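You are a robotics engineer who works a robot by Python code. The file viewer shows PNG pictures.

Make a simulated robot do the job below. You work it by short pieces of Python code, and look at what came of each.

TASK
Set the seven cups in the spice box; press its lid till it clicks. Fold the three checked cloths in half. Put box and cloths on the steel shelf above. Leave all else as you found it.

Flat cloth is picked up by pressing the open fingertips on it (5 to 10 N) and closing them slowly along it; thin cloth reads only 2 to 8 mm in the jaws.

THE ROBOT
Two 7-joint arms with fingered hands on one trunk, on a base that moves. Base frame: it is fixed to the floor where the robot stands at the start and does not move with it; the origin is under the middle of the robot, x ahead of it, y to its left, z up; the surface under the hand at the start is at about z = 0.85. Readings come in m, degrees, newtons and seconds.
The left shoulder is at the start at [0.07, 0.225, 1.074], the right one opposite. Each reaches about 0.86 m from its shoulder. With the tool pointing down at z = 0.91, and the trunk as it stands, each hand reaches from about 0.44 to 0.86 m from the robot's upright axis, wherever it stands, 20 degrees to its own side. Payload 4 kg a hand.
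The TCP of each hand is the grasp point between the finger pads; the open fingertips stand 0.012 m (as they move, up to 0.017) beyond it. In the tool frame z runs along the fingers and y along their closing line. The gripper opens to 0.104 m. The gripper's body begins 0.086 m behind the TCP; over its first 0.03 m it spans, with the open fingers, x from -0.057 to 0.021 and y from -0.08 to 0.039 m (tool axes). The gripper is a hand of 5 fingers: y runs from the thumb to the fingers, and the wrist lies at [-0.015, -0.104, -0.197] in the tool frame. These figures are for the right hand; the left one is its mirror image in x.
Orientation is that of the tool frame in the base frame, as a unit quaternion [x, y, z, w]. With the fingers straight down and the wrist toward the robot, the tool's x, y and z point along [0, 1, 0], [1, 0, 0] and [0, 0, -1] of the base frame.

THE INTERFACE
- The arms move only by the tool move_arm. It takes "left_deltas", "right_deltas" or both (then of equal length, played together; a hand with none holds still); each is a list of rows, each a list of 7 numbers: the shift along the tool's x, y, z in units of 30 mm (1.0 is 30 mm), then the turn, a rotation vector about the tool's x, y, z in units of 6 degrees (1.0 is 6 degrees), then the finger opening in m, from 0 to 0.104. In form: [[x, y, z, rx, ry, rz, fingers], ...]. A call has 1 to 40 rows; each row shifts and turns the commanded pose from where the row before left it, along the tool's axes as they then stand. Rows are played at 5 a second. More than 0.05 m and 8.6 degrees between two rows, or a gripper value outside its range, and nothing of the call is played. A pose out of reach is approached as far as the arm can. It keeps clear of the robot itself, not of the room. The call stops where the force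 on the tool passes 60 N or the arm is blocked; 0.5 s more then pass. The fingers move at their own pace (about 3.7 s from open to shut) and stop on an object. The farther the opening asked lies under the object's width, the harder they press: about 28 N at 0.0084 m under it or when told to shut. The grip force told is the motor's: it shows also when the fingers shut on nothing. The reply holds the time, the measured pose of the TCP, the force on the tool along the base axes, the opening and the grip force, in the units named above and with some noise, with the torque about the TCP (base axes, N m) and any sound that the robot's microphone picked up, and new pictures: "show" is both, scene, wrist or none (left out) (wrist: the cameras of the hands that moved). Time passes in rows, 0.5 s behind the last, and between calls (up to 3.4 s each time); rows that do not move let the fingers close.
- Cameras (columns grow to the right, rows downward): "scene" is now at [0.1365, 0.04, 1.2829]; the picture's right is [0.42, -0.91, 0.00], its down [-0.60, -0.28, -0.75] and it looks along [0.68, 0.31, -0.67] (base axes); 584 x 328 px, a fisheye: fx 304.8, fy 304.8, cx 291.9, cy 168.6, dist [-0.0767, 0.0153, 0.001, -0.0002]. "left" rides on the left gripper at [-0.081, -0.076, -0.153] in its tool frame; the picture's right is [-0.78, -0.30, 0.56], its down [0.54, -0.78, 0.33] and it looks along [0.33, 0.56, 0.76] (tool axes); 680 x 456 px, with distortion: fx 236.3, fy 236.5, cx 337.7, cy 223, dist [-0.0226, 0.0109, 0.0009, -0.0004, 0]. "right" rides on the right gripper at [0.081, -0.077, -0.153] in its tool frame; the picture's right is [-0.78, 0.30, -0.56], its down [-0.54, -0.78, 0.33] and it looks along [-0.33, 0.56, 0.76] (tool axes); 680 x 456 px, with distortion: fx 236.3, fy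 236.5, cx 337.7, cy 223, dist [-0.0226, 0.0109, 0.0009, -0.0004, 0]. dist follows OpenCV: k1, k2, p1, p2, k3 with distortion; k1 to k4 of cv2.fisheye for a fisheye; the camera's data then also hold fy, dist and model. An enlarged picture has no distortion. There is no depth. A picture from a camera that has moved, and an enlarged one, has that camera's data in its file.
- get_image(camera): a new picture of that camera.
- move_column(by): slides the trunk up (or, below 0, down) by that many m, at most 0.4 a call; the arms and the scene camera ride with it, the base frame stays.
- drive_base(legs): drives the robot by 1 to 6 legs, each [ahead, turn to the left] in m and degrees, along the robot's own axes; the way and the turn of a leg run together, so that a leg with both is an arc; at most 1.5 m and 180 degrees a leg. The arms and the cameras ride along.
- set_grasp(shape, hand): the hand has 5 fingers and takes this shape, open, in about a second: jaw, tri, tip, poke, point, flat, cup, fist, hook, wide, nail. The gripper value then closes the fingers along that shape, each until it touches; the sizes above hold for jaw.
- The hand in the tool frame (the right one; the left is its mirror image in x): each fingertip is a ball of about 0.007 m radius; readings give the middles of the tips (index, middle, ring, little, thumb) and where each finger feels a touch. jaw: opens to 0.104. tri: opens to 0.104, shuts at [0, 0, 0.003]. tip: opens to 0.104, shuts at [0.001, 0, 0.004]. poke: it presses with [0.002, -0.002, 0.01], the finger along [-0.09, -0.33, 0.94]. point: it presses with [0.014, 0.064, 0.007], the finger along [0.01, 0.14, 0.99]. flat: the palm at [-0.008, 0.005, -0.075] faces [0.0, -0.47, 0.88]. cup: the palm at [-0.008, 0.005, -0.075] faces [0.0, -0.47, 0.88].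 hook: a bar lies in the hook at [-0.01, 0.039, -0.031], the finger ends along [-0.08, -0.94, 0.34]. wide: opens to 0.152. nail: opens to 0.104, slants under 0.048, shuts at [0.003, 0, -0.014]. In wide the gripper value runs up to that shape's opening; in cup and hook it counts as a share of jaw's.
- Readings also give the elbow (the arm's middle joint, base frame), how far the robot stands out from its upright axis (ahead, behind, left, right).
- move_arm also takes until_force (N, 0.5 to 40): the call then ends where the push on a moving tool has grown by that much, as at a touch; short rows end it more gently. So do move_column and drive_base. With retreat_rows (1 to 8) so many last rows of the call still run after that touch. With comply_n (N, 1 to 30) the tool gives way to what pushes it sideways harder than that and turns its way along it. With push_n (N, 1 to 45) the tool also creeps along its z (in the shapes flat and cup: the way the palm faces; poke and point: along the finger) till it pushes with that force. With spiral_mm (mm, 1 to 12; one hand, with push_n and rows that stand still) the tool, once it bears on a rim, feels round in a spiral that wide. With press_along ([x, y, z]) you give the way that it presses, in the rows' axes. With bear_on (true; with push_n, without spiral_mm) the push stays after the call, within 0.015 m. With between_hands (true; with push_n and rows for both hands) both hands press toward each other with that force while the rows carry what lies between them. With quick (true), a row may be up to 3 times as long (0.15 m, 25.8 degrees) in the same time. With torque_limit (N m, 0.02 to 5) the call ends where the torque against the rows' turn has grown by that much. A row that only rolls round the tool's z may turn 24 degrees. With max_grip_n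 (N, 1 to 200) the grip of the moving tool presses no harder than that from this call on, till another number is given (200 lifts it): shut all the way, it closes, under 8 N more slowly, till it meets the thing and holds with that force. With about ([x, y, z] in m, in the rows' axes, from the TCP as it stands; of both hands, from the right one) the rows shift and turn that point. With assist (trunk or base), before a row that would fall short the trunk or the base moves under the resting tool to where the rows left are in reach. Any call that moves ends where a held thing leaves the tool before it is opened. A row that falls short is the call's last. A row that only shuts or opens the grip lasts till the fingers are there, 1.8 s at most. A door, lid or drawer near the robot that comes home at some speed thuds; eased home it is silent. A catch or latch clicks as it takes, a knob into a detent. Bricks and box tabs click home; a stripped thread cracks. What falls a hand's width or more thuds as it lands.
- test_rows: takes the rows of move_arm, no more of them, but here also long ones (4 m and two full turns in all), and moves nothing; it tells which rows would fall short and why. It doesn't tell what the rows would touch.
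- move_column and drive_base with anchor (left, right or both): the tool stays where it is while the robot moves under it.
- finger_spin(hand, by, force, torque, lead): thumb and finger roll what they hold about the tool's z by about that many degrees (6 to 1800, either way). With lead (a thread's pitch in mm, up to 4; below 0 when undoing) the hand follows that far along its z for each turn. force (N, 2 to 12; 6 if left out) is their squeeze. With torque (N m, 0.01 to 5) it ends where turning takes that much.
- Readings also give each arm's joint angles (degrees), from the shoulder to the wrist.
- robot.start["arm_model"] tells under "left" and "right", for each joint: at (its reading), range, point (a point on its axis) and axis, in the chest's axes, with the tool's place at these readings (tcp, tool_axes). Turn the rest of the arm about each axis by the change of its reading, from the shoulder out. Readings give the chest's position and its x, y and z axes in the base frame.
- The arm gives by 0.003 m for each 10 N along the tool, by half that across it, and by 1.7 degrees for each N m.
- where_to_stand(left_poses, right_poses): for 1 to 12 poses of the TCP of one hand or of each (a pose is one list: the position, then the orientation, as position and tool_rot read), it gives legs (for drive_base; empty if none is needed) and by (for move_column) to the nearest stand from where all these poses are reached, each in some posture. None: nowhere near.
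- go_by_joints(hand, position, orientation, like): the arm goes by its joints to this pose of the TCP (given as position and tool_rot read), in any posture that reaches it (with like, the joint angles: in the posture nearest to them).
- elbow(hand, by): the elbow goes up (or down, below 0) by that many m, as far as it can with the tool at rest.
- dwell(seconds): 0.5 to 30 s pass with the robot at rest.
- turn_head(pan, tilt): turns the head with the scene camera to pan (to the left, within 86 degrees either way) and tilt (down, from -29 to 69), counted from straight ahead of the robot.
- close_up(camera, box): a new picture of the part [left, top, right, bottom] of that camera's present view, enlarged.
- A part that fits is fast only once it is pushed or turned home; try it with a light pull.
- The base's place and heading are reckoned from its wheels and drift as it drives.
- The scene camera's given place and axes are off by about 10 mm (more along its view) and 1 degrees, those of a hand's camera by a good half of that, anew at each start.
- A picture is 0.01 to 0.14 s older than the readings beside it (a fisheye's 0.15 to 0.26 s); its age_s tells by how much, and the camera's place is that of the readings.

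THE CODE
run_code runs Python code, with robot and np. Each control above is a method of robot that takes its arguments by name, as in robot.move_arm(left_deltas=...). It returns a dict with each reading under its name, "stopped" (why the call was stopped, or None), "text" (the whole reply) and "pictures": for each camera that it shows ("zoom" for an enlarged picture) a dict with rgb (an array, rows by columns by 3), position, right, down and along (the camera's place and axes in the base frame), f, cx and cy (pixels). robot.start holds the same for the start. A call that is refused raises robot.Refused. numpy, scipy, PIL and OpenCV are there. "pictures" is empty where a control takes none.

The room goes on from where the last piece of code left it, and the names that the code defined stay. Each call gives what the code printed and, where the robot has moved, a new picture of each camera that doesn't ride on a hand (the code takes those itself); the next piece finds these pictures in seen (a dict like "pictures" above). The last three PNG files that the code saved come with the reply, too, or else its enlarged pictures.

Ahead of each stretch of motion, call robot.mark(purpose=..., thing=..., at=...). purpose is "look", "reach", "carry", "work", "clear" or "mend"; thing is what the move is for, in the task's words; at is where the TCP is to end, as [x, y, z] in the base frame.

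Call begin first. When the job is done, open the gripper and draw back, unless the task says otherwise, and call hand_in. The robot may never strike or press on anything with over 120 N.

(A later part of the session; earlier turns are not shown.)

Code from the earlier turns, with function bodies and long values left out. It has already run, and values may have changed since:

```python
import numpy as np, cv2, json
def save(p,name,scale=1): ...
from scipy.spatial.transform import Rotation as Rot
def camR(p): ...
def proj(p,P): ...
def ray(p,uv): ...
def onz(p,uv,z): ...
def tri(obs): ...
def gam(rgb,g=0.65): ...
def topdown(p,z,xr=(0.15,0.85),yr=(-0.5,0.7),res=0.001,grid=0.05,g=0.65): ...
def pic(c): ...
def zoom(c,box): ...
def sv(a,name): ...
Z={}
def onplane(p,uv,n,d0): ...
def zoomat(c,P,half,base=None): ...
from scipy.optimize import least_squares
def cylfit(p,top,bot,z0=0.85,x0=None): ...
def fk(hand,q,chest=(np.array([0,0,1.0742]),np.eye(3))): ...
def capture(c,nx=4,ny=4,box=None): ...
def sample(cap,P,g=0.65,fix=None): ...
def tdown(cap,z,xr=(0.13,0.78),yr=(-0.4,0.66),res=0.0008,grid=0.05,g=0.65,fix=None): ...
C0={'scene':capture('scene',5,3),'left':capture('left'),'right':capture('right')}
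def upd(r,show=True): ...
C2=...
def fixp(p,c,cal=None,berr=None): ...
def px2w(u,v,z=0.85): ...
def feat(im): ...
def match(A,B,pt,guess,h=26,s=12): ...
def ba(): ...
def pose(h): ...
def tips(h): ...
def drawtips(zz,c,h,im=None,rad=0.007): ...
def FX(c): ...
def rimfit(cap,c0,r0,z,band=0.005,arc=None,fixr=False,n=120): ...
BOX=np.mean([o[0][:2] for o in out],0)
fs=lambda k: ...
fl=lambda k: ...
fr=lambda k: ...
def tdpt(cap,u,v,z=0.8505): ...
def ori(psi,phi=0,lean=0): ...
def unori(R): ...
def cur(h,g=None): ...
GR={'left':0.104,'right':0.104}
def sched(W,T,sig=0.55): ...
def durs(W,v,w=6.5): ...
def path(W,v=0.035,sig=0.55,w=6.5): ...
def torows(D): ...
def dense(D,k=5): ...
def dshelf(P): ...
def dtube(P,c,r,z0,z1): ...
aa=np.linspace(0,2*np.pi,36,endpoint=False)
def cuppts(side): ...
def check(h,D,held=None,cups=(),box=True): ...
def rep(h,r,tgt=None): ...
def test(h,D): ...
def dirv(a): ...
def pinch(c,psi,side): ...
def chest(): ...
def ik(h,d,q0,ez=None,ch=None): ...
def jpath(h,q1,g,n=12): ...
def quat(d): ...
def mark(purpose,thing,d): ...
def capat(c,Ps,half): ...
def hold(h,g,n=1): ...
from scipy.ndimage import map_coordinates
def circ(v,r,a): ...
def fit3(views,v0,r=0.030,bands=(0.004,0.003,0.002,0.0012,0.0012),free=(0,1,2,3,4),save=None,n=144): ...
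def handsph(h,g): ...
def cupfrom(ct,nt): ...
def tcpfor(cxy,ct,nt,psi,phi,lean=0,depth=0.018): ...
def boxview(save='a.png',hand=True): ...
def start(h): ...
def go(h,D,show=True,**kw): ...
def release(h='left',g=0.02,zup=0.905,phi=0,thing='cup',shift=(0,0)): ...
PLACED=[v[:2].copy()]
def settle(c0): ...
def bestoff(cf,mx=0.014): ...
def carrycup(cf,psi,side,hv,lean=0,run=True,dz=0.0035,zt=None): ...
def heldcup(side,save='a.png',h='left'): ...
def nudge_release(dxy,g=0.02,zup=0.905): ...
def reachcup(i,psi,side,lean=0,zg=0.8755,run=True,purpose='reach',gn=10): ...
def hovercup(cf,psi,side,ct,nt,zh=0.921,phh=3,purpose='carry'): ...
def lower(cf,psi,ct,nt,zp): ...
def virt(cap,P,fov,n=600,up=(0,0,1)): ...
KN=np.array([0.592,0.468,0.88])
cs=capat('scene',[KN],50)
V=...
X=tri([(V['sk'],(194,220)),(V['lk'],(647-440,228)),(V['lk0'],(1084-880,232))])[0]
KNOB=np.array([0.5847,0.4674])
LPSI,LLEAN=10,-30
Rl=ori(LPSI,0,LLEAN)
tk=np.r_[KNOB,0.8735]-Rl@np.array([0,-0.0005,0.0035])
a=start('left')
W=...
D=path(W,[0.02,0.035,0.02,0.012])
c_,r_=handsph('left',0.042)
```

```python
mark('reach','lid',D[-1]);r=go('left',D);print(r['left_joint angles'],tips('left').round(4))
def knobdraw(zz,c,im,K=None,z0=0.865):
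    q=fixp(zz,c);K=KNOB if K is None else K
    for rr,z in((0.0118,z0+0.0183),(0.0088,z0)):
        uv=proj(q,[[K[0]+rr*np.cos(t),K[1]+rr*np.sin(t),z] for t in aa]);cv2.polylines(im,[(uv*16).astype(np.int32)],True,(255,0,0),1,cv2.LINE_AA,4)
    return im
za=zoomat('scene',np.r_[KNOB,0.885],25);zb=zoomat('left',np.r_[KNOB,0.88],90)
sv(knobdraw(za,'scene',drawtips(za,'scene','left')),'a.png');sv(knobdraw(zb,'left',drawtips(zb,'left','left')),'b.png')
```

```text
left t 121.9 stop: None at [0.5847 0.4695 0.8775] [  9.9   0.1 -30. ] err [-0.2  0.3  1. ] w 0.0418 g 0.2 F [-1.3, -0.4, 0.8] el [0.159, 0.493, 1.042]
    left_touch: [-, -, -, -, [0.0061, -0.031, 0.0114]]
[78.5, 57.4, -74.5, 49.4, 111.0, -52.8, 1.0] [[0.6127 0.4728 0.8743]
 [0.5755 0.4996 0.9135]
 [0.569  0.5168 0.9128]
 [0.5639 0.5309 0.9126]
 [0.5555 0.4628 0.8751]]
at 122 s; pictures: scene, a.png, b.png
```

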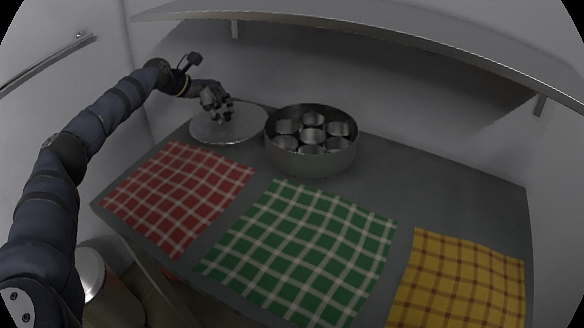

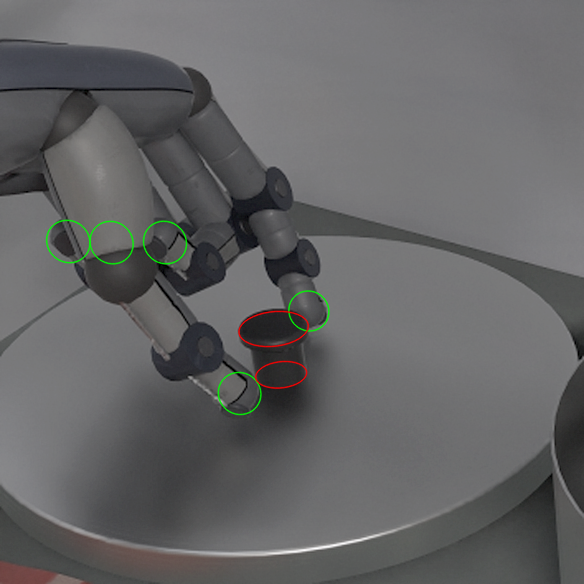

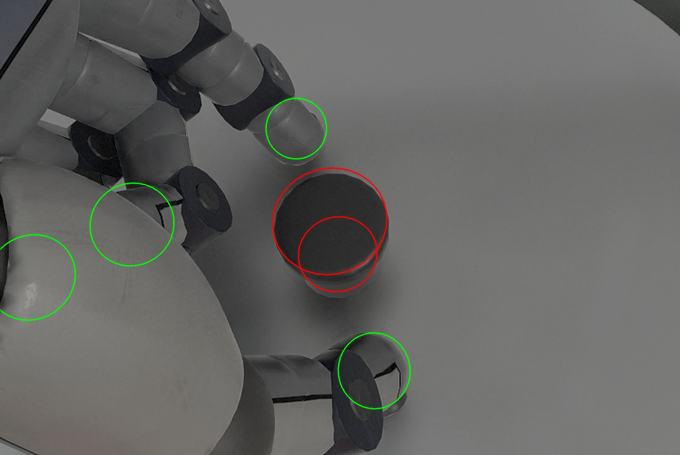

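```python
a=start('left');b=a.copy();b[6]=0.0
r=go('left',np.array([a,b,b,b]),max_grip_n=18);print(r['left_fingertips'],tips('left').round(4))
za=zoomat('scene',np.r_[KNOB,0.885],25);zb=zoomat('left',np.r_[KNOB,0.88],90)
sv(knobdraw(za,'scene',drawtips(za,'scene','left')),'a.png');sv(knobdraw(zb,'left',drawtips(zb,'left','left')),'b.png')
sv(gam(pic('left')['rgb']),'c.png')
```

```text
left t 124.4 stop: None at [0.5849 0.4696 0.8773] [  9.9   0.2 -30. ] err [0.  0.4 0.8] w 0.0115 g 8.0 F [-0.5, 0.6, 0.6] el [0.159, 0.494, 1.042]
    left_touch: [[-0.0015, 0.0077, 0.0042], -, -, -, [-0.0018, -0.014, 0.0007]]
[[-0.0007, 0.0122, 0.0044], [0.0081, -0.0025, -0.0564], [0.0254, -0.0066, -0.0632], [0.0369, -0.0061, -0.069], [-0.001, -0.016, 0.0029]] [[0.5974 0.4689 0.8739]
 [0.5762 0.5038 0.9221]
 [0.5691 0.5212 0.9193]
 [0.5673 0.534  0.9186]
 [0.5695 0.4646 0.8752]]
at 124 s; pictures: scene, a.png, b.png, c.png
```

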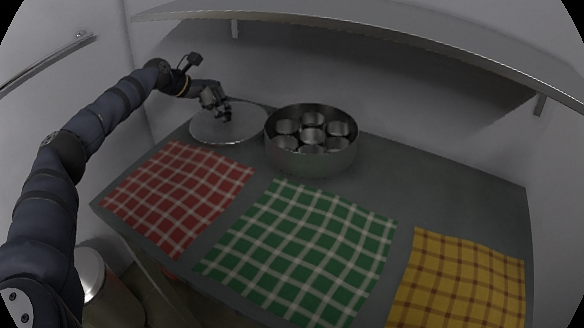

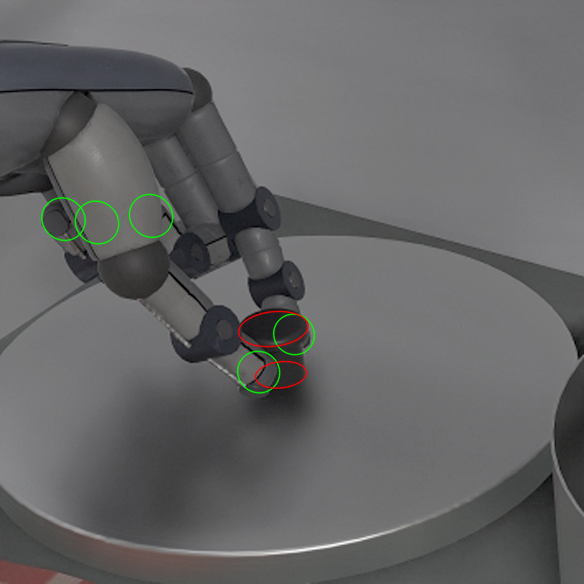

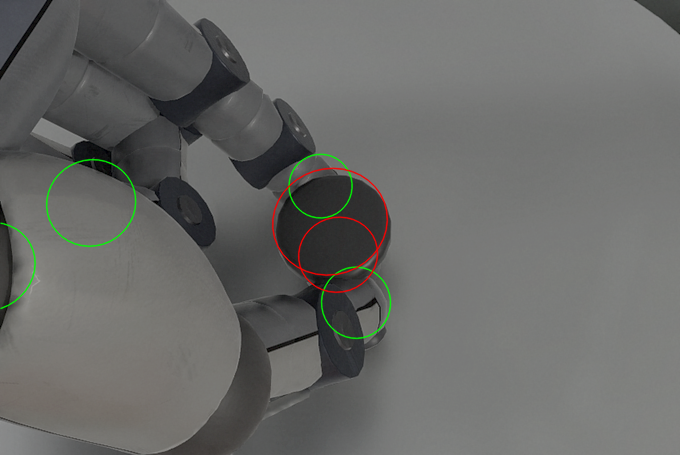

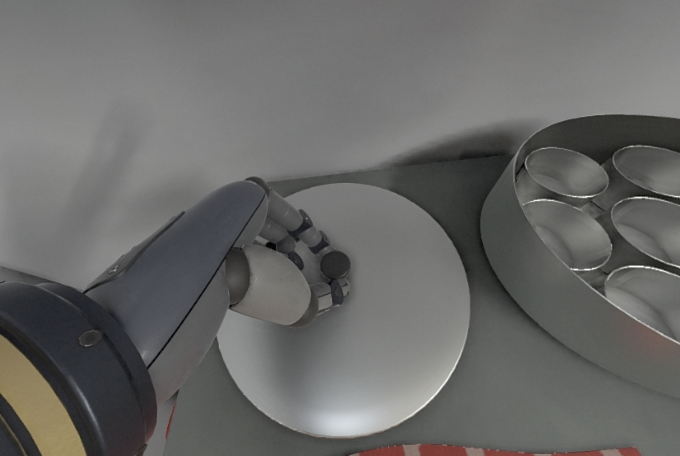

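```python
def fitE(views,v0,r,bands=(0.006,0.004,0.002,0.0012),free=(0,1,2,3,4),save=None,n=180,thr=0.6,arcs=None):
    a0=np.linspace(0,2*np.pi,n,endpoint=False);v=np.r_[np.array(v0,float)[:5],r];free=list(free)
    Q=[(fixp(z,c),cv2.GaussianBlur(z['rgb'].astype(np.float32).mean(2),(0,0),0.9)) for z,c in views]
    for b in bands:
        ob=[]
        for k,(q,g) in enumerate(Q):
            a=a0 if not arcs or arcs[k] is None else np.radians(np.linspace(*arcs[k],n//2))
            P=circ(v,v[5],a);uv=proj(q,P);tg=proj(q,circ(v,v[5],a+0.01))-uv;tg/=np.linalg.norm(tg,axis=1,keepdims=True)+1e-9;nr=np.stack([-tg[:,1],tg[:,0]],1)
            ppm=q['f']/((P-q['position'])@q['along']).mean();B=max(b*ppm,2);s=np.arange(-B,B,0.2)
            def I(o): return sum(map_coordinates(g,[uv[:,1,None]+nr[:,1,None]*(s+o)+tg[:,1,None]*t,uv[:,0,None]+nr[:,0,None]*(s+o)+tg[:,0,None]*t],order=1,cval=np.nan) for t in(-2,0,2))/3
            rid=np.nan_to_num(np.abs(I(0.5)-I(-0.5)));j=rid.argmax(1);ok=(rid.max(1)>thr)&(j>0)&(j<len(s)-1)
            ob.append((q,a[ok],(uv+nr*s[j][:,None])[ok],nr[ok],ppm))
        def f(x):
            w=v.copy();w[free]=x
            return np.concatenate([((proj(q,circ(w,w[5],aa_))-pt)*nr).sum(1)/ppm for q,aa_,pt,nr,ppm in ob if len(aa_)])
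        s_=least_squares(f,v[free],loss='cauchy',f_scale=max(b/8,0.0002),x_scale=np.array([1e-3]*3+[0.01]*2+[1e-3])[free]);v[free]=s_.x
    if save:
        ims=[]
        for (z,c),(q,g) in zip(views,Q):
            im=gam(z['rgb']).copy()
            for u in proj(q,circ(v,v[5],a0[::3])): cv2.circle(im,(int(round(u[0])),int(round(u[1]))),1,(255,0,0),-1)
            ims.append(cv2.resize(im,(int(im.shape[1]*560/im.shape[0]),560)))
        sv(np.hstack(ims),save)
    return v,int((np.abs(s_.fun)<0.0004).sum()),len(s_.fun)
def lidviews(c): return [(zoomat('scene',c,48),'scene'),(zoom('left',[150,165,540,450]),'left')]
vs=lidviews(np.r_[KNOB,0.863])
v,n,N=fitE(vs,np.r_[KNOB,0.863,0,0],0.104,free=(0,1,2,5),save='a.png');print(v.round(4),n,N)
print('left only',fitE(vs[1:],np.r_[KNOB,0.863,0,0],v[5]),'scene only',fitE(vs[:1],np.r_[KNOB,0.863,0,0],v[5]))
RL=v[5];p,R=pose('left');lt=(v[:3]-p)@R;ln=R[2].copy();print(lt,ln)
a=start('left');b=a.copy();b[2]+=0.025
mark('carry','lid',[*(BOX+tk[:2]-KNOB),0.936]);r=go('left',path([a,b],0.007));print(r['left_fingertips'][0],r['left_fingertips'][4])
def lidpose(save='b.png',bands=(0.012,0.008,0.004,0.002,0.0012)):
    p,R=pose('left');c=p+R@lt;v0=np.r_[c,np.cross([0,0,1],R@ln)[:2]];vs=lidviews(c)
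    for nm,w in(('scene',vs[:1]),('left',vs[1:]),('both',vs)):
        v,n,N=fitE(w,v0,RL,bands=bands,save=save if nm=='both' else None);print(nm,v[:3].round(4),np.degrees(v[3:5]).round(2),n,N,'in tool',((v[:3]-p)@R).round(4))
    return v
v=lidpose()
```

```text
[0.5834 0.4672 0.863  0.     0.     0.1033] 216 287
left only (array([ 0.58347957,  0.46728195,  0.86300695, -0.00284383,  0.00485757,  0.10328461]), 135, 149) scene only (array([ 0.58092561,  0.46464476,  0.86579302,  0.00142393, -0.00356126,  0.10328461]), 147, 160)
[ 0.00532797 -0.00199307  0.01346278] [-0.49946641  0.00368662 -0.86632541]
left t 125.9 stop: None at [0.5851 0.4694 0.9018] [  9.8   0.1 -29.9] err [0.2 0.2 0.3] w 0.0113 g 18.0 F [-0.5, 1.0, -2.9] el [0.16, 0.494, 1.0509]
    left_touch: [[-0.0008, 0.0084, 0.0044], -, -, -, [-0.0004, -0.0133, 0.0021]]
[-0.0007, 0.0122, 0.0044] [-0.0003, -0.0153, 0.0025]
scene [0.5797 0.4632 0.8906] [-0.18  0.23] 136 168 in tool [ 0.0011 -0.0064  0.0123]
left [0.5837 0.4669 0.8875] [-0.07  0.81] 132 147 in tool [ 0.0052 -0.0018  0.0135]
both [0.5834 0.4669 0.8875] [0.11 0.21] 209 304 in tool [ 0.0053 -0.0021  0.0135]
at 126 s; pictures: scene, a.png, b.png
```

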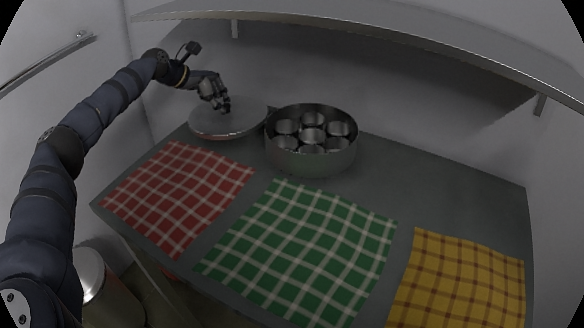

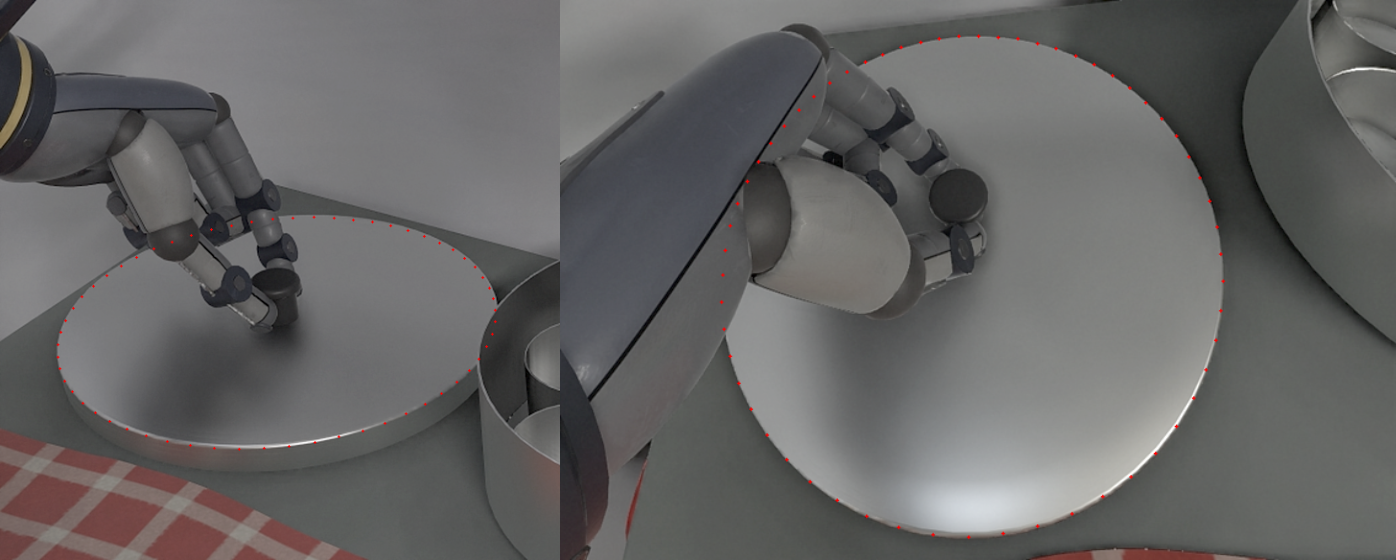

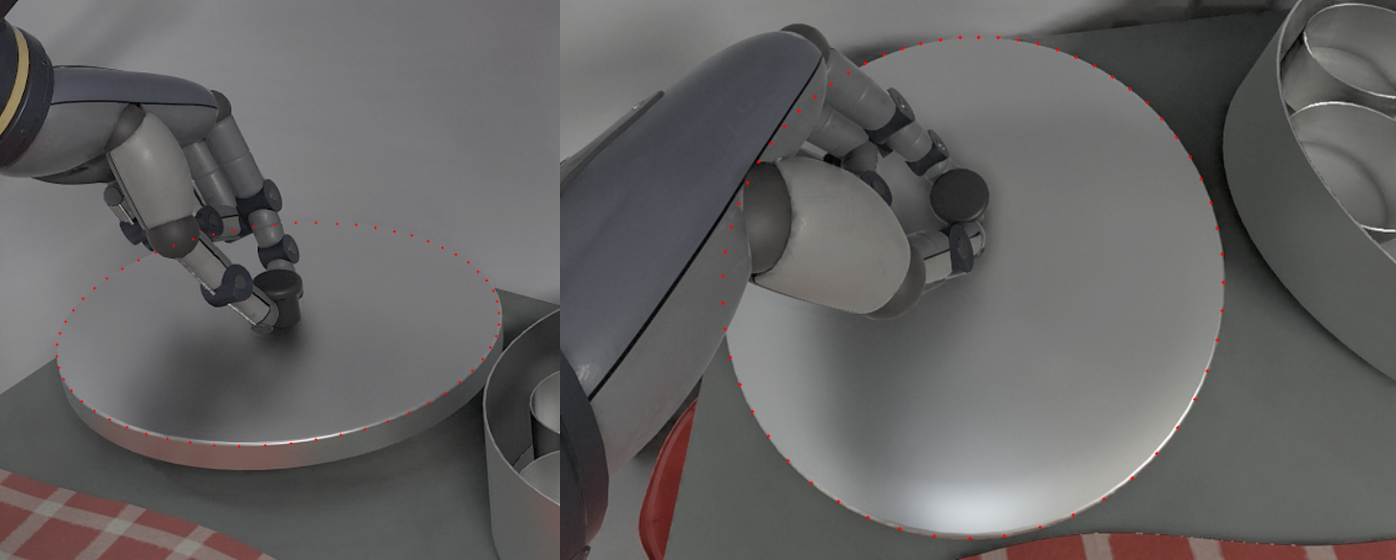

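```python
a=start('left');Rl=ori(*a[3:6]);tb=BOX-(Rl@lt)[:2]
W=[a,[*a[:2],0.951,*a[3:]],[*tb,0.951,*a[3:]],[*tb,0.9435,*a[3:]]]
D=path(W,[0.012,0.022,0.005],sig=0.8)
lidp=np.array([lt+0.1045*(np.cos(t)*np.cross(ln,[0,1,0])+np.sin(t)*np.array([0,1,0]))-ln*z for t in np.linspace(0,6.283,90) for z in(0,0.0125)])
print(len(D),check('left',D,lidp));tx=robot.test_rows(left_deltas=torows(D))['text'];print(tx[:100])
if 'short' not in tx:
    r=go('left',D);v=lidpose();print(BOX)
    zs=zoomat('scene',np.r_[BOX,0.9],52);sv(gam(zs['rgb']),'a.png')
```

```text
21 {'shelf': 0.0139, 'wall': 0.0878, 'hand-box': 0.0265, 'cup-box': 0.0036, 'low': 0.8915}
every row is in reach
left fingertips at the last pose, as now bent (base frame): [[0.587, 0.237, 0.
left t 130.2 stop: None at [0.575  0.2375 0.9432] [  9.8   0.1 -29.9] err [ 0.3  0.3 -0.3] w 0.0103 g 18.4 F [-2.5, 0.3, -1.2] el [0.182, 0.478, 1.076]
    left_touch: [[-0.002, 0.0071, 0.0035], -, -, -, [-0.0007, -0.0133, 0.0023]]
scene [0.5748 0.2347 0.9305] [1.42 1.28] 117 155 in tool [ 0.0039 -0.0007  0.0124]
left [0.5737 0.2348 0.9291] [0.58 1.65] 133 150 in tool [ 0.0049 -0.0017  0.0134]
both [0.5739 0.2347 0.9308] [1.28 1.19] 181 256 in tool [ 0.004  -0.0015  0.012 ]
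[0.57312 0.23472]
at 130 s; pictures: scene, b.png, a.png
```

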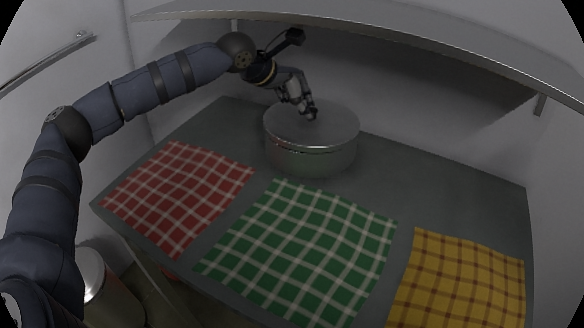

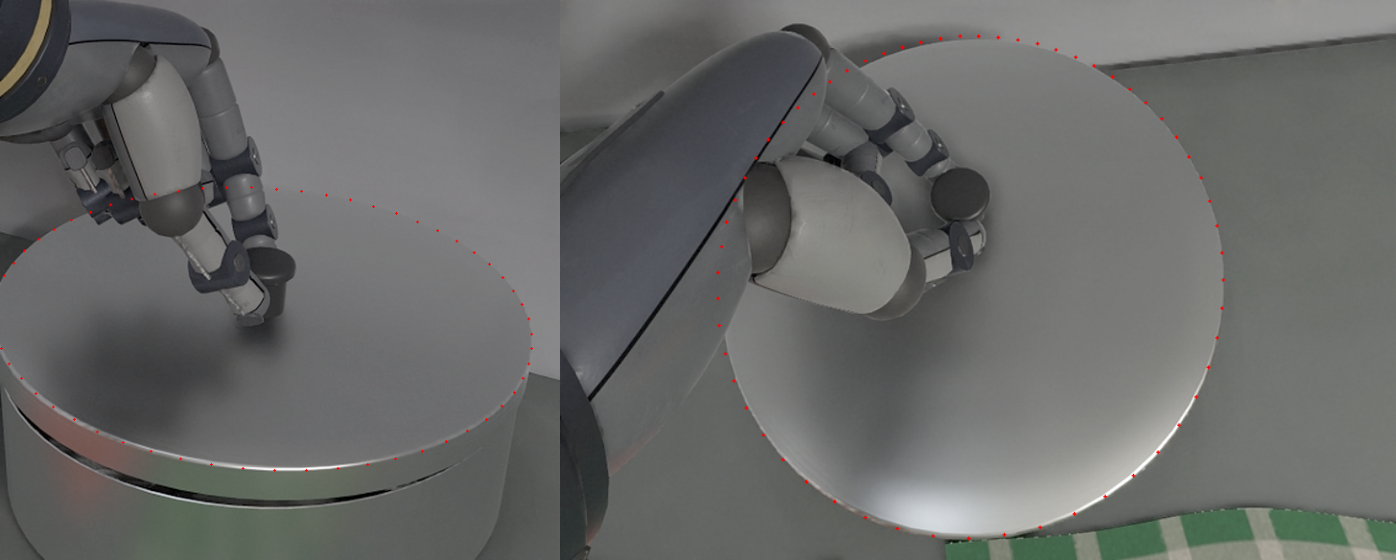

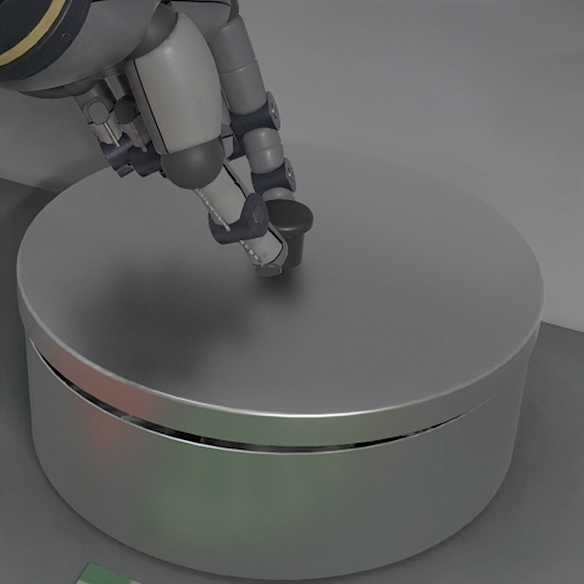

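```python
a=start('left');Ra=ori(*a[3:6]);c=a[:3]+Ra@lt
Rn=Rot.from_rotvec(np.radians([-1.0,-1.35,0])).as_matrix()@Ra
b=np.r_[c+[-0.0008,0,-0.001]-Rn@lt,unori(Rn),0];e=b.copy();e[2]-=0.016
D=np.vstack([a,b,np.linspace(b,e,9)[1:]])
r=go('left',D,until_force=7);print(r['text'][:300]);print(r['left_fingertips'][0],r['left_fingertips'][4])
v=lidpose();zs=zoomat('scene',np.r_[BOX,0.9],52);sv(gam(zs['rgb']),'a.png')
```

```text
left t 132.3 stop: None at [0.5737 0.2377 0.9302] [  9.9   1.2 -31.5] err [0.1 0.3 3.7] w 0.0103 g 18.3 F [-4.1, 1.4, 3.9] el [0.176, 0.482, 1.068]
    left_touch: [[-0.0019, 0.0083, 0.0038], -, -, -, [-0.0001, -0.013, 0.0031]]
clock: 132.3
left_position: [0.5737, 0.2377, 0.9302]
left_tool_rot: [0.621, 0.735, -0.167, 0.214]
left_ft_force: [-4.1, 1.4, 3.9]
left_ft_torque: [-0.05, -0.39, 0.2]
left_grip_width: 0.0103
left_gripper_force: 18.3
left_shape: tip
left_fingertips: [[-0.0007, 0.0122, 0.0044], [0.0076, -0.0024, -0.059
[-0.0007, 0.0122, 0.0044] [-0.002, -0.0149, 0.0032]
scene [0.5694 0.2327 0.9197] [ 0.09 -0.04] 123 150 in tool [ 0.0018 -0.0054  0.011 ]
left [0.5726 0.2348 0.9162] [-0.32  0.26] 128 145 in tool [ 0.005  -0.0019  0.0133]
both [0.5729 0.234  0.9168] [0.84 0.76] 187 268 in tool [ 0.004  -0.0016  0.0132]
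at 132 s; pictures: scene, b.png, a.png
```

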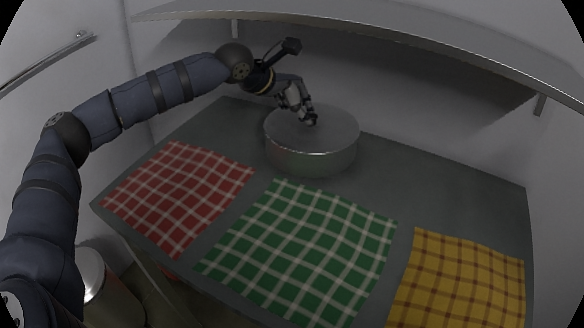

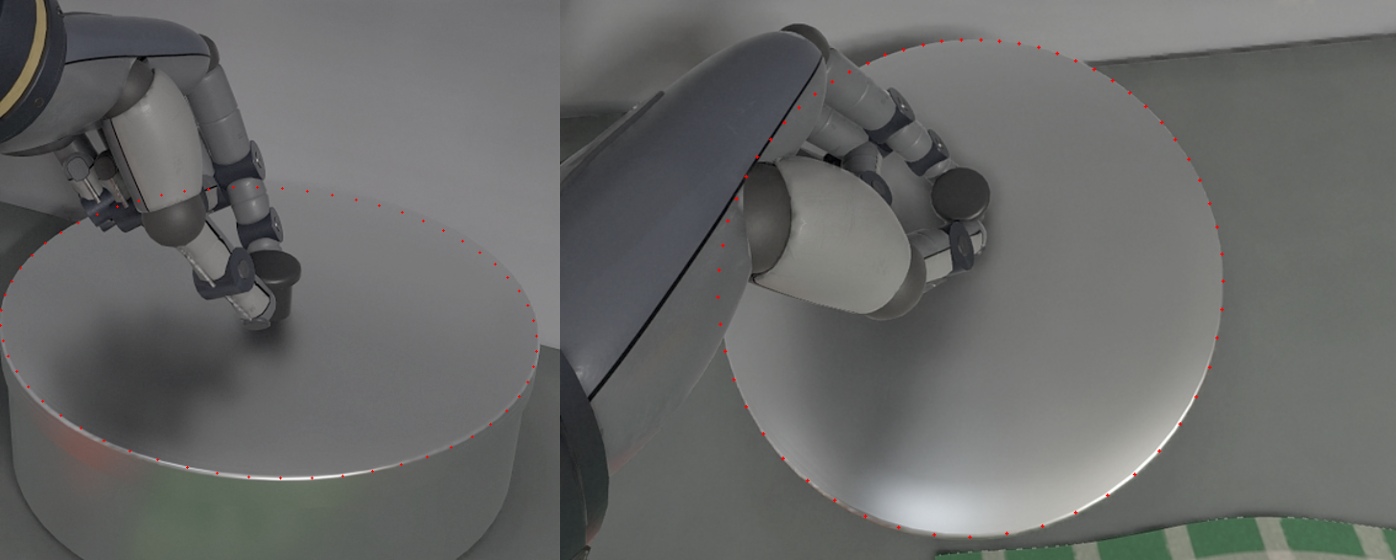

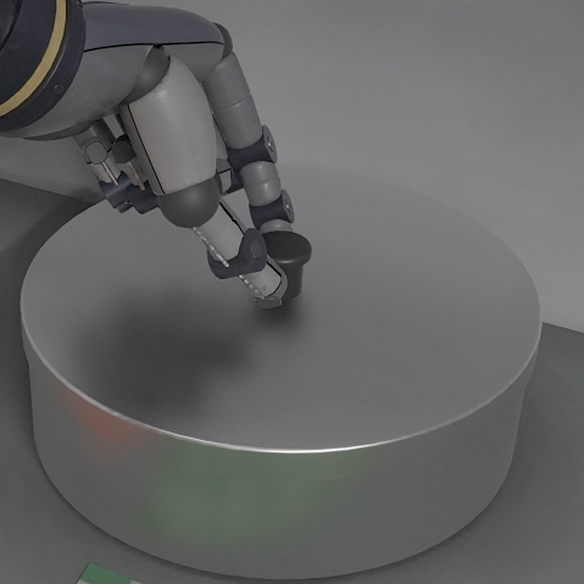

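```python
p,R=pose('left');dn=[float(x) for x in R.T@np.array([0,0,-1.])]
mark('work','lid',[*p[:2],0.927])
a=start('left');r=go('left',np.array([a]*9),push_n=20,press_along=dn);print(r['text'][:900])
v=lidpose();zs=zoomat('scene',np.r_[BOX,0.9],52);sv(gam(zs['rgb']),'a.png')
```

```text
left t 134.3 stop: None at [0.5728 0.2382 0.9287] [  9.7   1.7 -31.9] err [-0.8  0.8  2.2] w 0.0108 g 18.6 F [-3.9, 2.9, 19.1] el [0.175, 0.483, 1.065]
    left_touch: [[-0.0013, 0.009, 0.0055], -, -, -, [0.0014, -0.0134, 0.0056]]
clock: 134.3
left_position: [0.5728, 0.2382, 0.9287]
left_tool_rot: [0.623, 0.732, -0.166, 0.219]
left_ft_force: [-3.9, 2.9, 19.1]
left_mean force: [-3.95, 2.23, 15.07]
left_ft_torque: [0.05, -0.23, 0.15]
left_grip_width: 0.0108
left_gripper_force: 18.6
left_shape: tip
left_fingertips: [[-0.0007, 0.0122, 0.0044], [0.0076, -0.0024, -0.0592], [0.0254, -0.0049, -0.0647], [0.0367, -0.0043, -0.0702], [-0.0024, -0.0148, 0.0017]]
left_touch: [[-0.0013, 0.009, 0.0055], -, -, -, [0.0014, -0.0134, 0.0056]]
left_joint angles: [86.6, 54.6, -83.6, 87.0, 79.9, -45.4, 55.4]
left_elbow: [0.175, 0.483, 1.065]
right_position: [0.2695, -0.4121, 1.0025]
right_tool_rot: [0.707, 0.707, 0.0, 0.0]
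right_ft_force: [0.1, 0.2, 0.6]
right_mean force: [0.5, 0.72, 0.82]
right_ft_torque: [0.09, -0.01, -0.06]
right_grip_width: 0.1037
right_gripper_force: 0.1
right_shape: jaw
right_fingertips: [[0.0062, 0.0587, 0.0033],
scene [0.5697 0.2332 0.918 ] [ 0.08 -0.03] 127 152 in tool [ 0.0019 -0.0042  0.0113]
left [0.5721 0.2349 0.9152] [-0.14  0.44] 129 145 in tool [ 0.0044 -0.0016  0.0131]
both [0.5724 0.2342 0.9157] [0.74 0.83] 194 277 in tool [ 0.0036 -0.0014  0.0131]
at 134 s; pictures: scene, b.png, a.png
```

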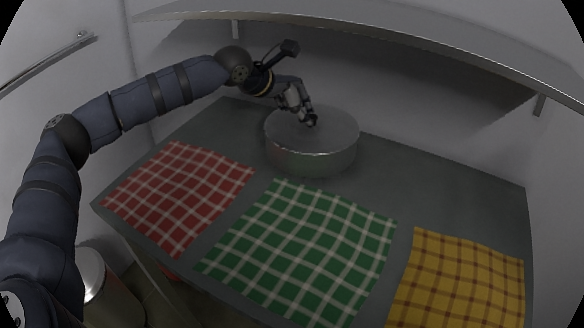

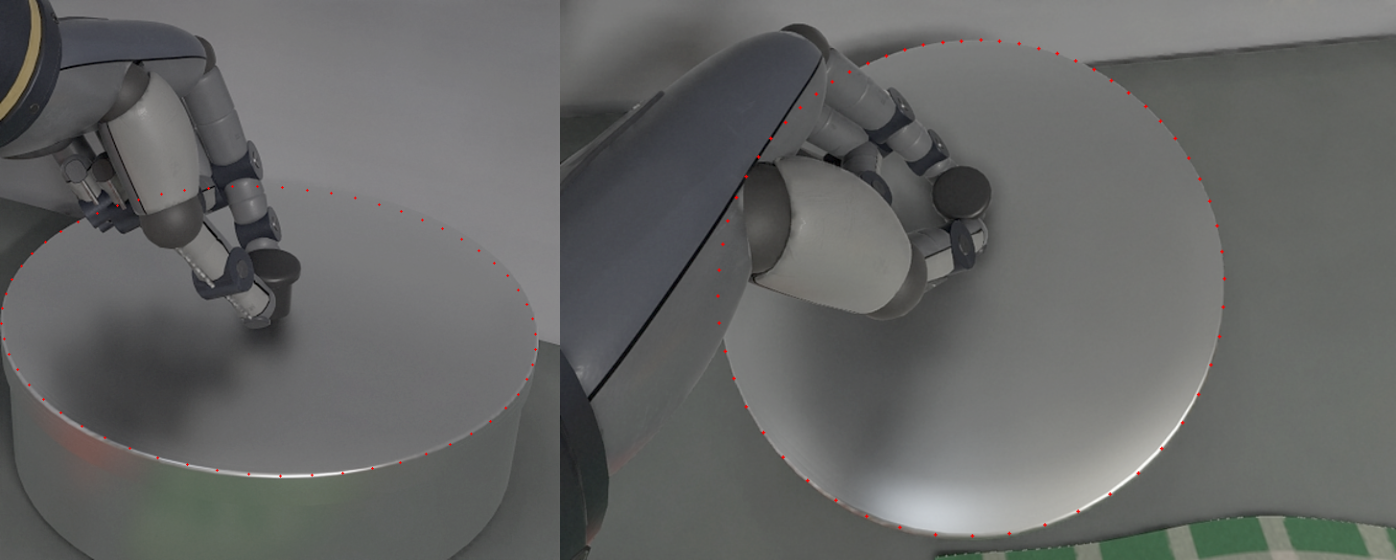

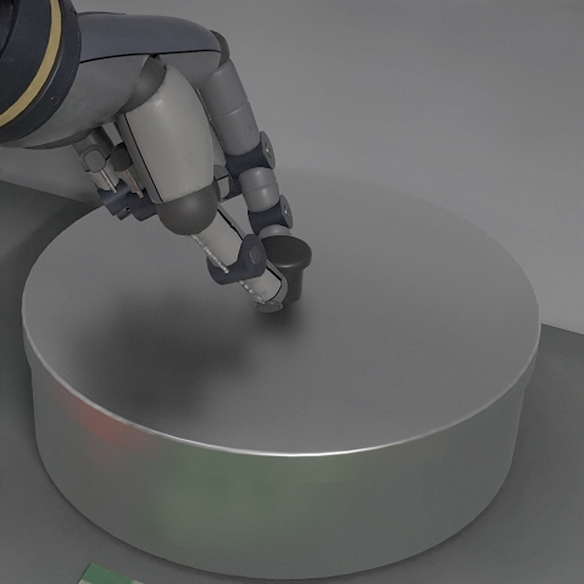

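```python
print([l for l in r['text'].split('\n') if not l.startswith(('left_','right_'))])
def rep(h,r,tgt=None):
    c=cur(h);print(h,'t',r['clock'],'stop:',r['stopped'],'at',c[:3].round(4),c[3:6].round(1),'err',None if tgt is None else ((c[:3]-tgt[:3])*1000).round(1),'w',r[h+'_grip_width'],'g',r[h+'_gripper_force'],'F',r[h+'_ft_force'],'el',r[h+'_elbow'])
    for l in r['text'].split('\n'):
        if l.startswith(h+'_touch') or not l.startswith(('left_','right_','clock','trunk travel','robot x','stands out','chest','head pan','left joints','right joints')): print('   ',l)
p,R=pose('left');dn=[float(x) for x in R.T@np.array([0,0,-1.])]
a=start('left');r=go('left',np.array([a]*9),push_n=35,press_along=dn);print(r['left_fingertips'][0],r['left_fingertips'][4],r.get('left_mean force'))
v=lidpose();zs=zoomat('scene',np.r_[BOX,0.9],52);sv(gam(zs['rgb']),'a.png')
```

```text
['clock: 134.3', "left joints allow a turn about the tool's z of: [100.0, -120.0]", 'trunk travel left (down, up): [-0.57, 0.37]', 'robot x, y, heading: [-0.1023, 0.0046, 0.1]', 'stands out: [0.71, 0.27, 0.55, 0.62]', 'chest position: [-0.1032, -0.0006, 1.0749]', 'chest axes: [[1.0, 0.0024, 0.0027], [-0.0024, 1.0, 0.0005], [-0.0027, -0.0005, 1.0]]', 'head pan, tilt: [24.7, 41.7]', 'heard: snap']
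left t 136.1 stop: None at [0.5726 0.2384 0.9285] [  9.5   2.3 -32.5] err [-0.2  0.2 -0.2] w 0.0108 g 18.2 F [-4.8, 4.8, 33.4] el [0.175, 0.484, 1.063]
    left_touch: [[-0.0003, 0.01, 0.006], -, -, -, [0.0009, -0.014, 0.0074]]
[-0.0007, 0.0122, 0.0044] [-0.0021, -0.0147, 0.0017] [-4.71, 4.42, 30.03]
scene [0.5698 0.2331 0.9179] [ 0.08 -0.04] 130 156 in tool [ 0.0016 -0.0041  0.0114]
left [0.5721 0.2348 0.915 ] [-0.25  0.34] 128 145 in tool [ 0.0042 -0.0016  0.0132]
both [0.5722 0.2344 0.9154] [0.48 0.47] 194 270 in tool [ 0.0037 -0.0015  0.0131]
at 136 s; pictures: scene, b.png, a.png
```

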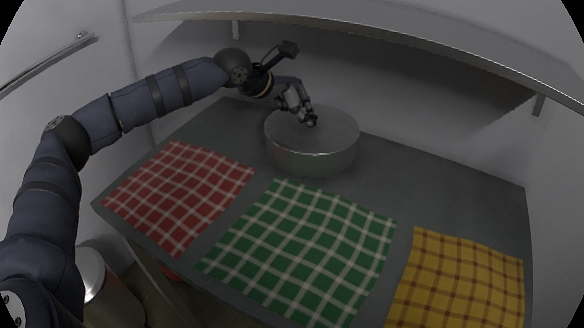

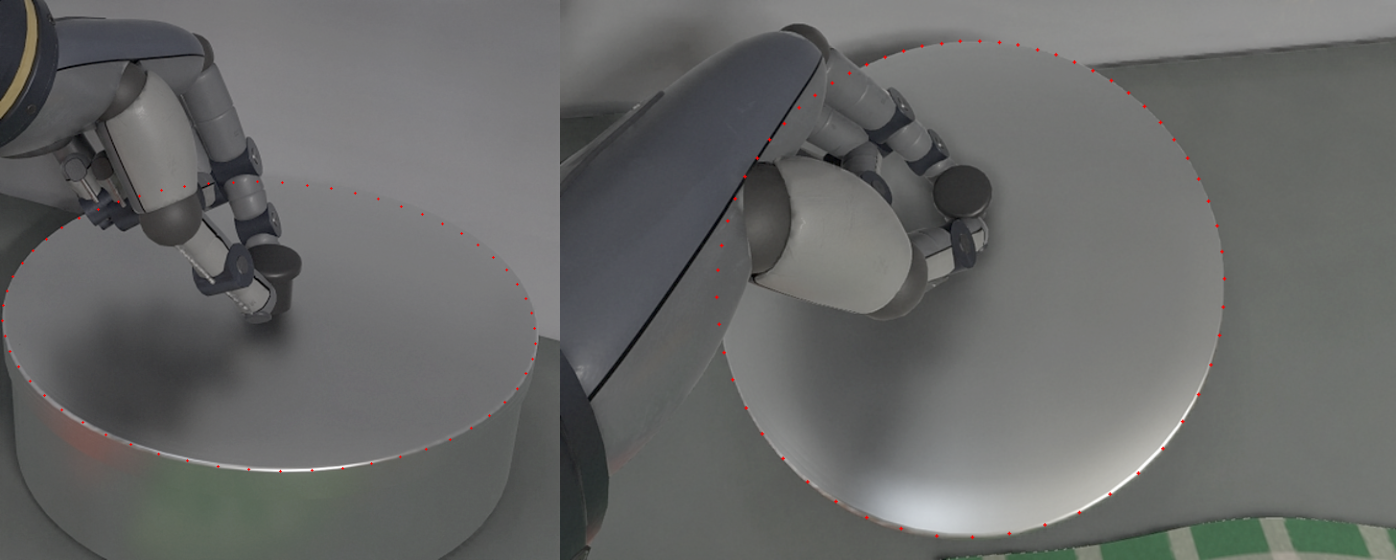

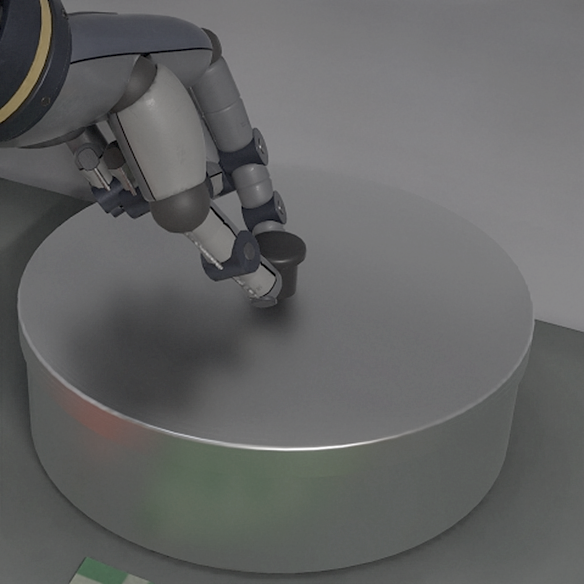

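```python
g=robot.get_image(camera='left');print(g['text'][:600]);print([k for k in g])
t=robot.test_rows(left_deltas=[[0,0,0,0,0,0,0]]);print(t['text']);print(tips('left').round(4))
```

```text
taken
['stopped', 'text', 'taken', 'pictures']
every row is in reach
left fingertips at the last pose, as now bent (base frame): [[0.586, 0.237, 0.898], [0.564, 0.274, 0.947], [0.558, 0.292, 0.943], [0.556, 0.304, 0.941], [0.56, 0.233, 0.9]]
[[0.5852 0.2375 0.9257]
 [0.5621 0.2754 0.9742]
 [0.5568 0.2927 0.9692]
 [0.5554 0.3052 0.9678]
 [0.5586 0.2333 0.9276]]
at 136 s; pictures: scene
```

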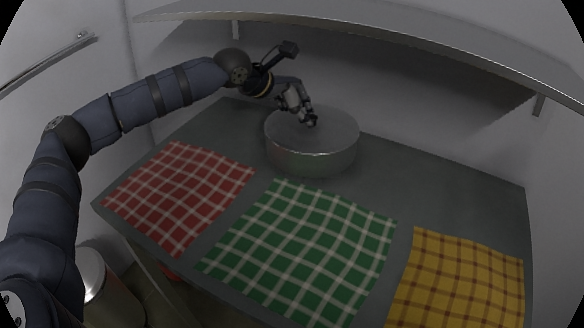

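```python
def cmdpos(h):
    t=robot.test_rows(**{h+'_deltas':[[0,0,0,0,0,0,GR[h]]]})['text'];s=t[t.index('[['):];s=s[:s.index(']]')+2]
    return pose(h)[0]+(np.array(json.loads(s))-tips(h)).mean(0)
a=cur('left');a[3:6]=[9.9,1.2,-31.5];a[:3]=[0.5737,0.2378,cmdpos('left')[2]];print(a)
b=a.copy();b[2]+=0.02
mark('work','lid',[0.5737,0.2378,0.931])
r=go('left',np.linspace(a,b,5))
if r['left_position'][2]<0.933:
    c=b.copy();c[2]=0.936
    r=go('left',np.vstack([np.linspace(b,c,6),c,c,c]));print(r.get('left_mean force'))
    v=lidpose();zs=zoomat('scene',np.r_[BOX,0.9],52);sv(gam(zs['rgb']),'a.png')
```

```text
[  0.5737       0.2378       0.90141399   9.9          1.2        -31.5          0.        ]
left t 137.2 stop: None at [0.5731 0.238  0.9288] [  9.8   1.4 -31.6] err [-0.6  0.2  7.4] w 0.0108 g 17.8 F [-2.9, 2.5, 7.3] el [0.176, 0.483, 1.064]
    left_touch: [[-0.0016, 0.008, 0.0043], -, -, -, [-0.0021, -0.014, 0.0032]]
left t 138.9 stop: None at [0.5745 0.238  0.9331] [  9.9   0.8 -31.3] err [ 0.8  0.2 -2.9] w 0.0106 g 18.1 F [-1.8, 1.0, -7.5] el [0.177, 0.482, 1.067]
    left_touch: [[-0.0013, 0.0073, 0.0026], -, -, -, [-0.0007, -0.0122, 0.0019]]
[-1.84, 1.03, -7.4]
scene [0.574  0.2346 0.9197] [1.69 0.75] 114 153 in tool [ 0.0041 -0.0013  0.0131]
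left [0.5733 0.2355 0.9188] [1.45 1.2 ] 129 143 in tool [ 0.0055 -0.0019  0.0133]
both [0.5735 0.2351 0.919 ] [1.89 1.54] 200 260 in tool [ 0.005  -0.0017  0.0134]
at 139 s; pictures: scene, b.png, a.png
```

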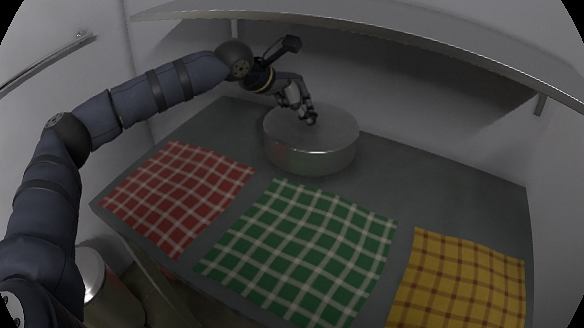

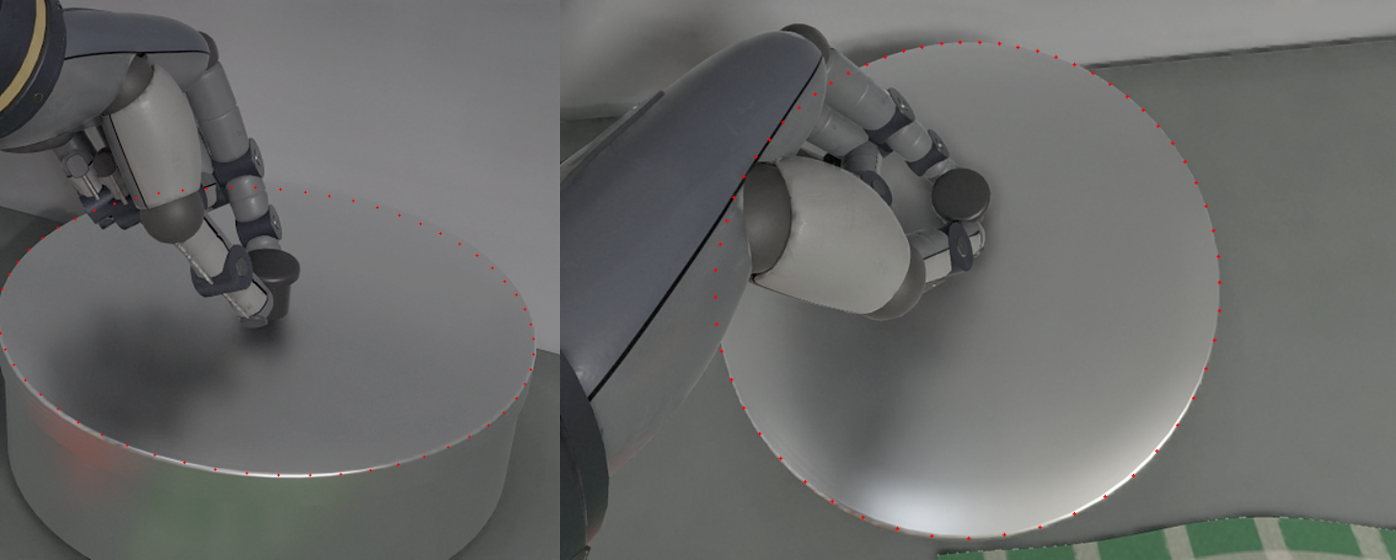

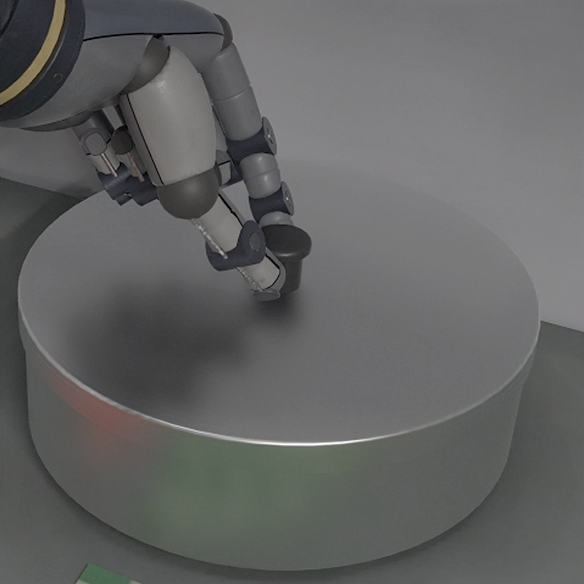

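```python
a=start('left');b=a.copy();b[2]=0.9292
mark('work','lid',b);r=go('left',np.linspace(a,b,5))
a=start('left');b=a.copy();b[6]=0.044;b[2]+=0.002
W=[b,[b[0]-0.002,b[1]+0.003,0.962,9,12,-28,0.044],[0.47,0.25,0.968,4,18,-16,0.06],[0.33,0.25,0.975,0,12,-6,0.06]]
D=np.vstack([a,b,path(W,[0.014,0.03,0.035])]);print(len(D),check('left',D));test('left',D)
mark('clear','lid',D[-1]);r=go('left',D);print(r['left_joint angles'])
zs=zoomat('scene',np.r_[BOX,0.9],52);sv(gam(zs['rgb']),'a.png')
print(fitE([(zs,'scene')],np.r_[BOX,0.9155,0,0],RL,free=(0,1,3,4)))
```

```text
left t 140.0 stop: None at [0.5743 0.2388 0.9295] [  9.9   1.1 -31.4] err [0.6 1.  0.3] w 0.0101 g 17.9 F [-1.8, 1.6, -3.1] el [0.176, 0.482, 1.065]
    left_touch: [[-0.0017, 0.0079, 0.0038], -, -, -, [0.0001, -0.0117, 0.0018]]
15 {'shelf': 0.0249, 'wall': 0.0891, 'hand-box': 0.0324, 'low': 0.9194}
test: every row is in reach
left fingertips at the last pose, as now bent (base frame): [[0.343, 0.249, 0.974], [0.316, 0.264, 1.032], [0.312, 0.282, 1.035], [0.312, 0.294, 1.039], [0.316, 0.25, 0.969]]
left t 143.2 stop: None at [0.3301 0.2497 0.9752] [ 0.1 11.9 -5.8] err [ 0.1 -0.3  0.2] w 0.0586 g 0.1 F [0.5, 0.4, 0.6] el [0.034, 0.549, 1.087]
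[97.2, 81.7, -79.2, 144.0, 63.3, -73.0, 68.0]
(array([ 0.57418018,  0.23577492,  0.9155    ,  0.00230168, -0.00787732,  0.10328461]), 107, 150)
at 143 s; pictures: scene, a.png
```

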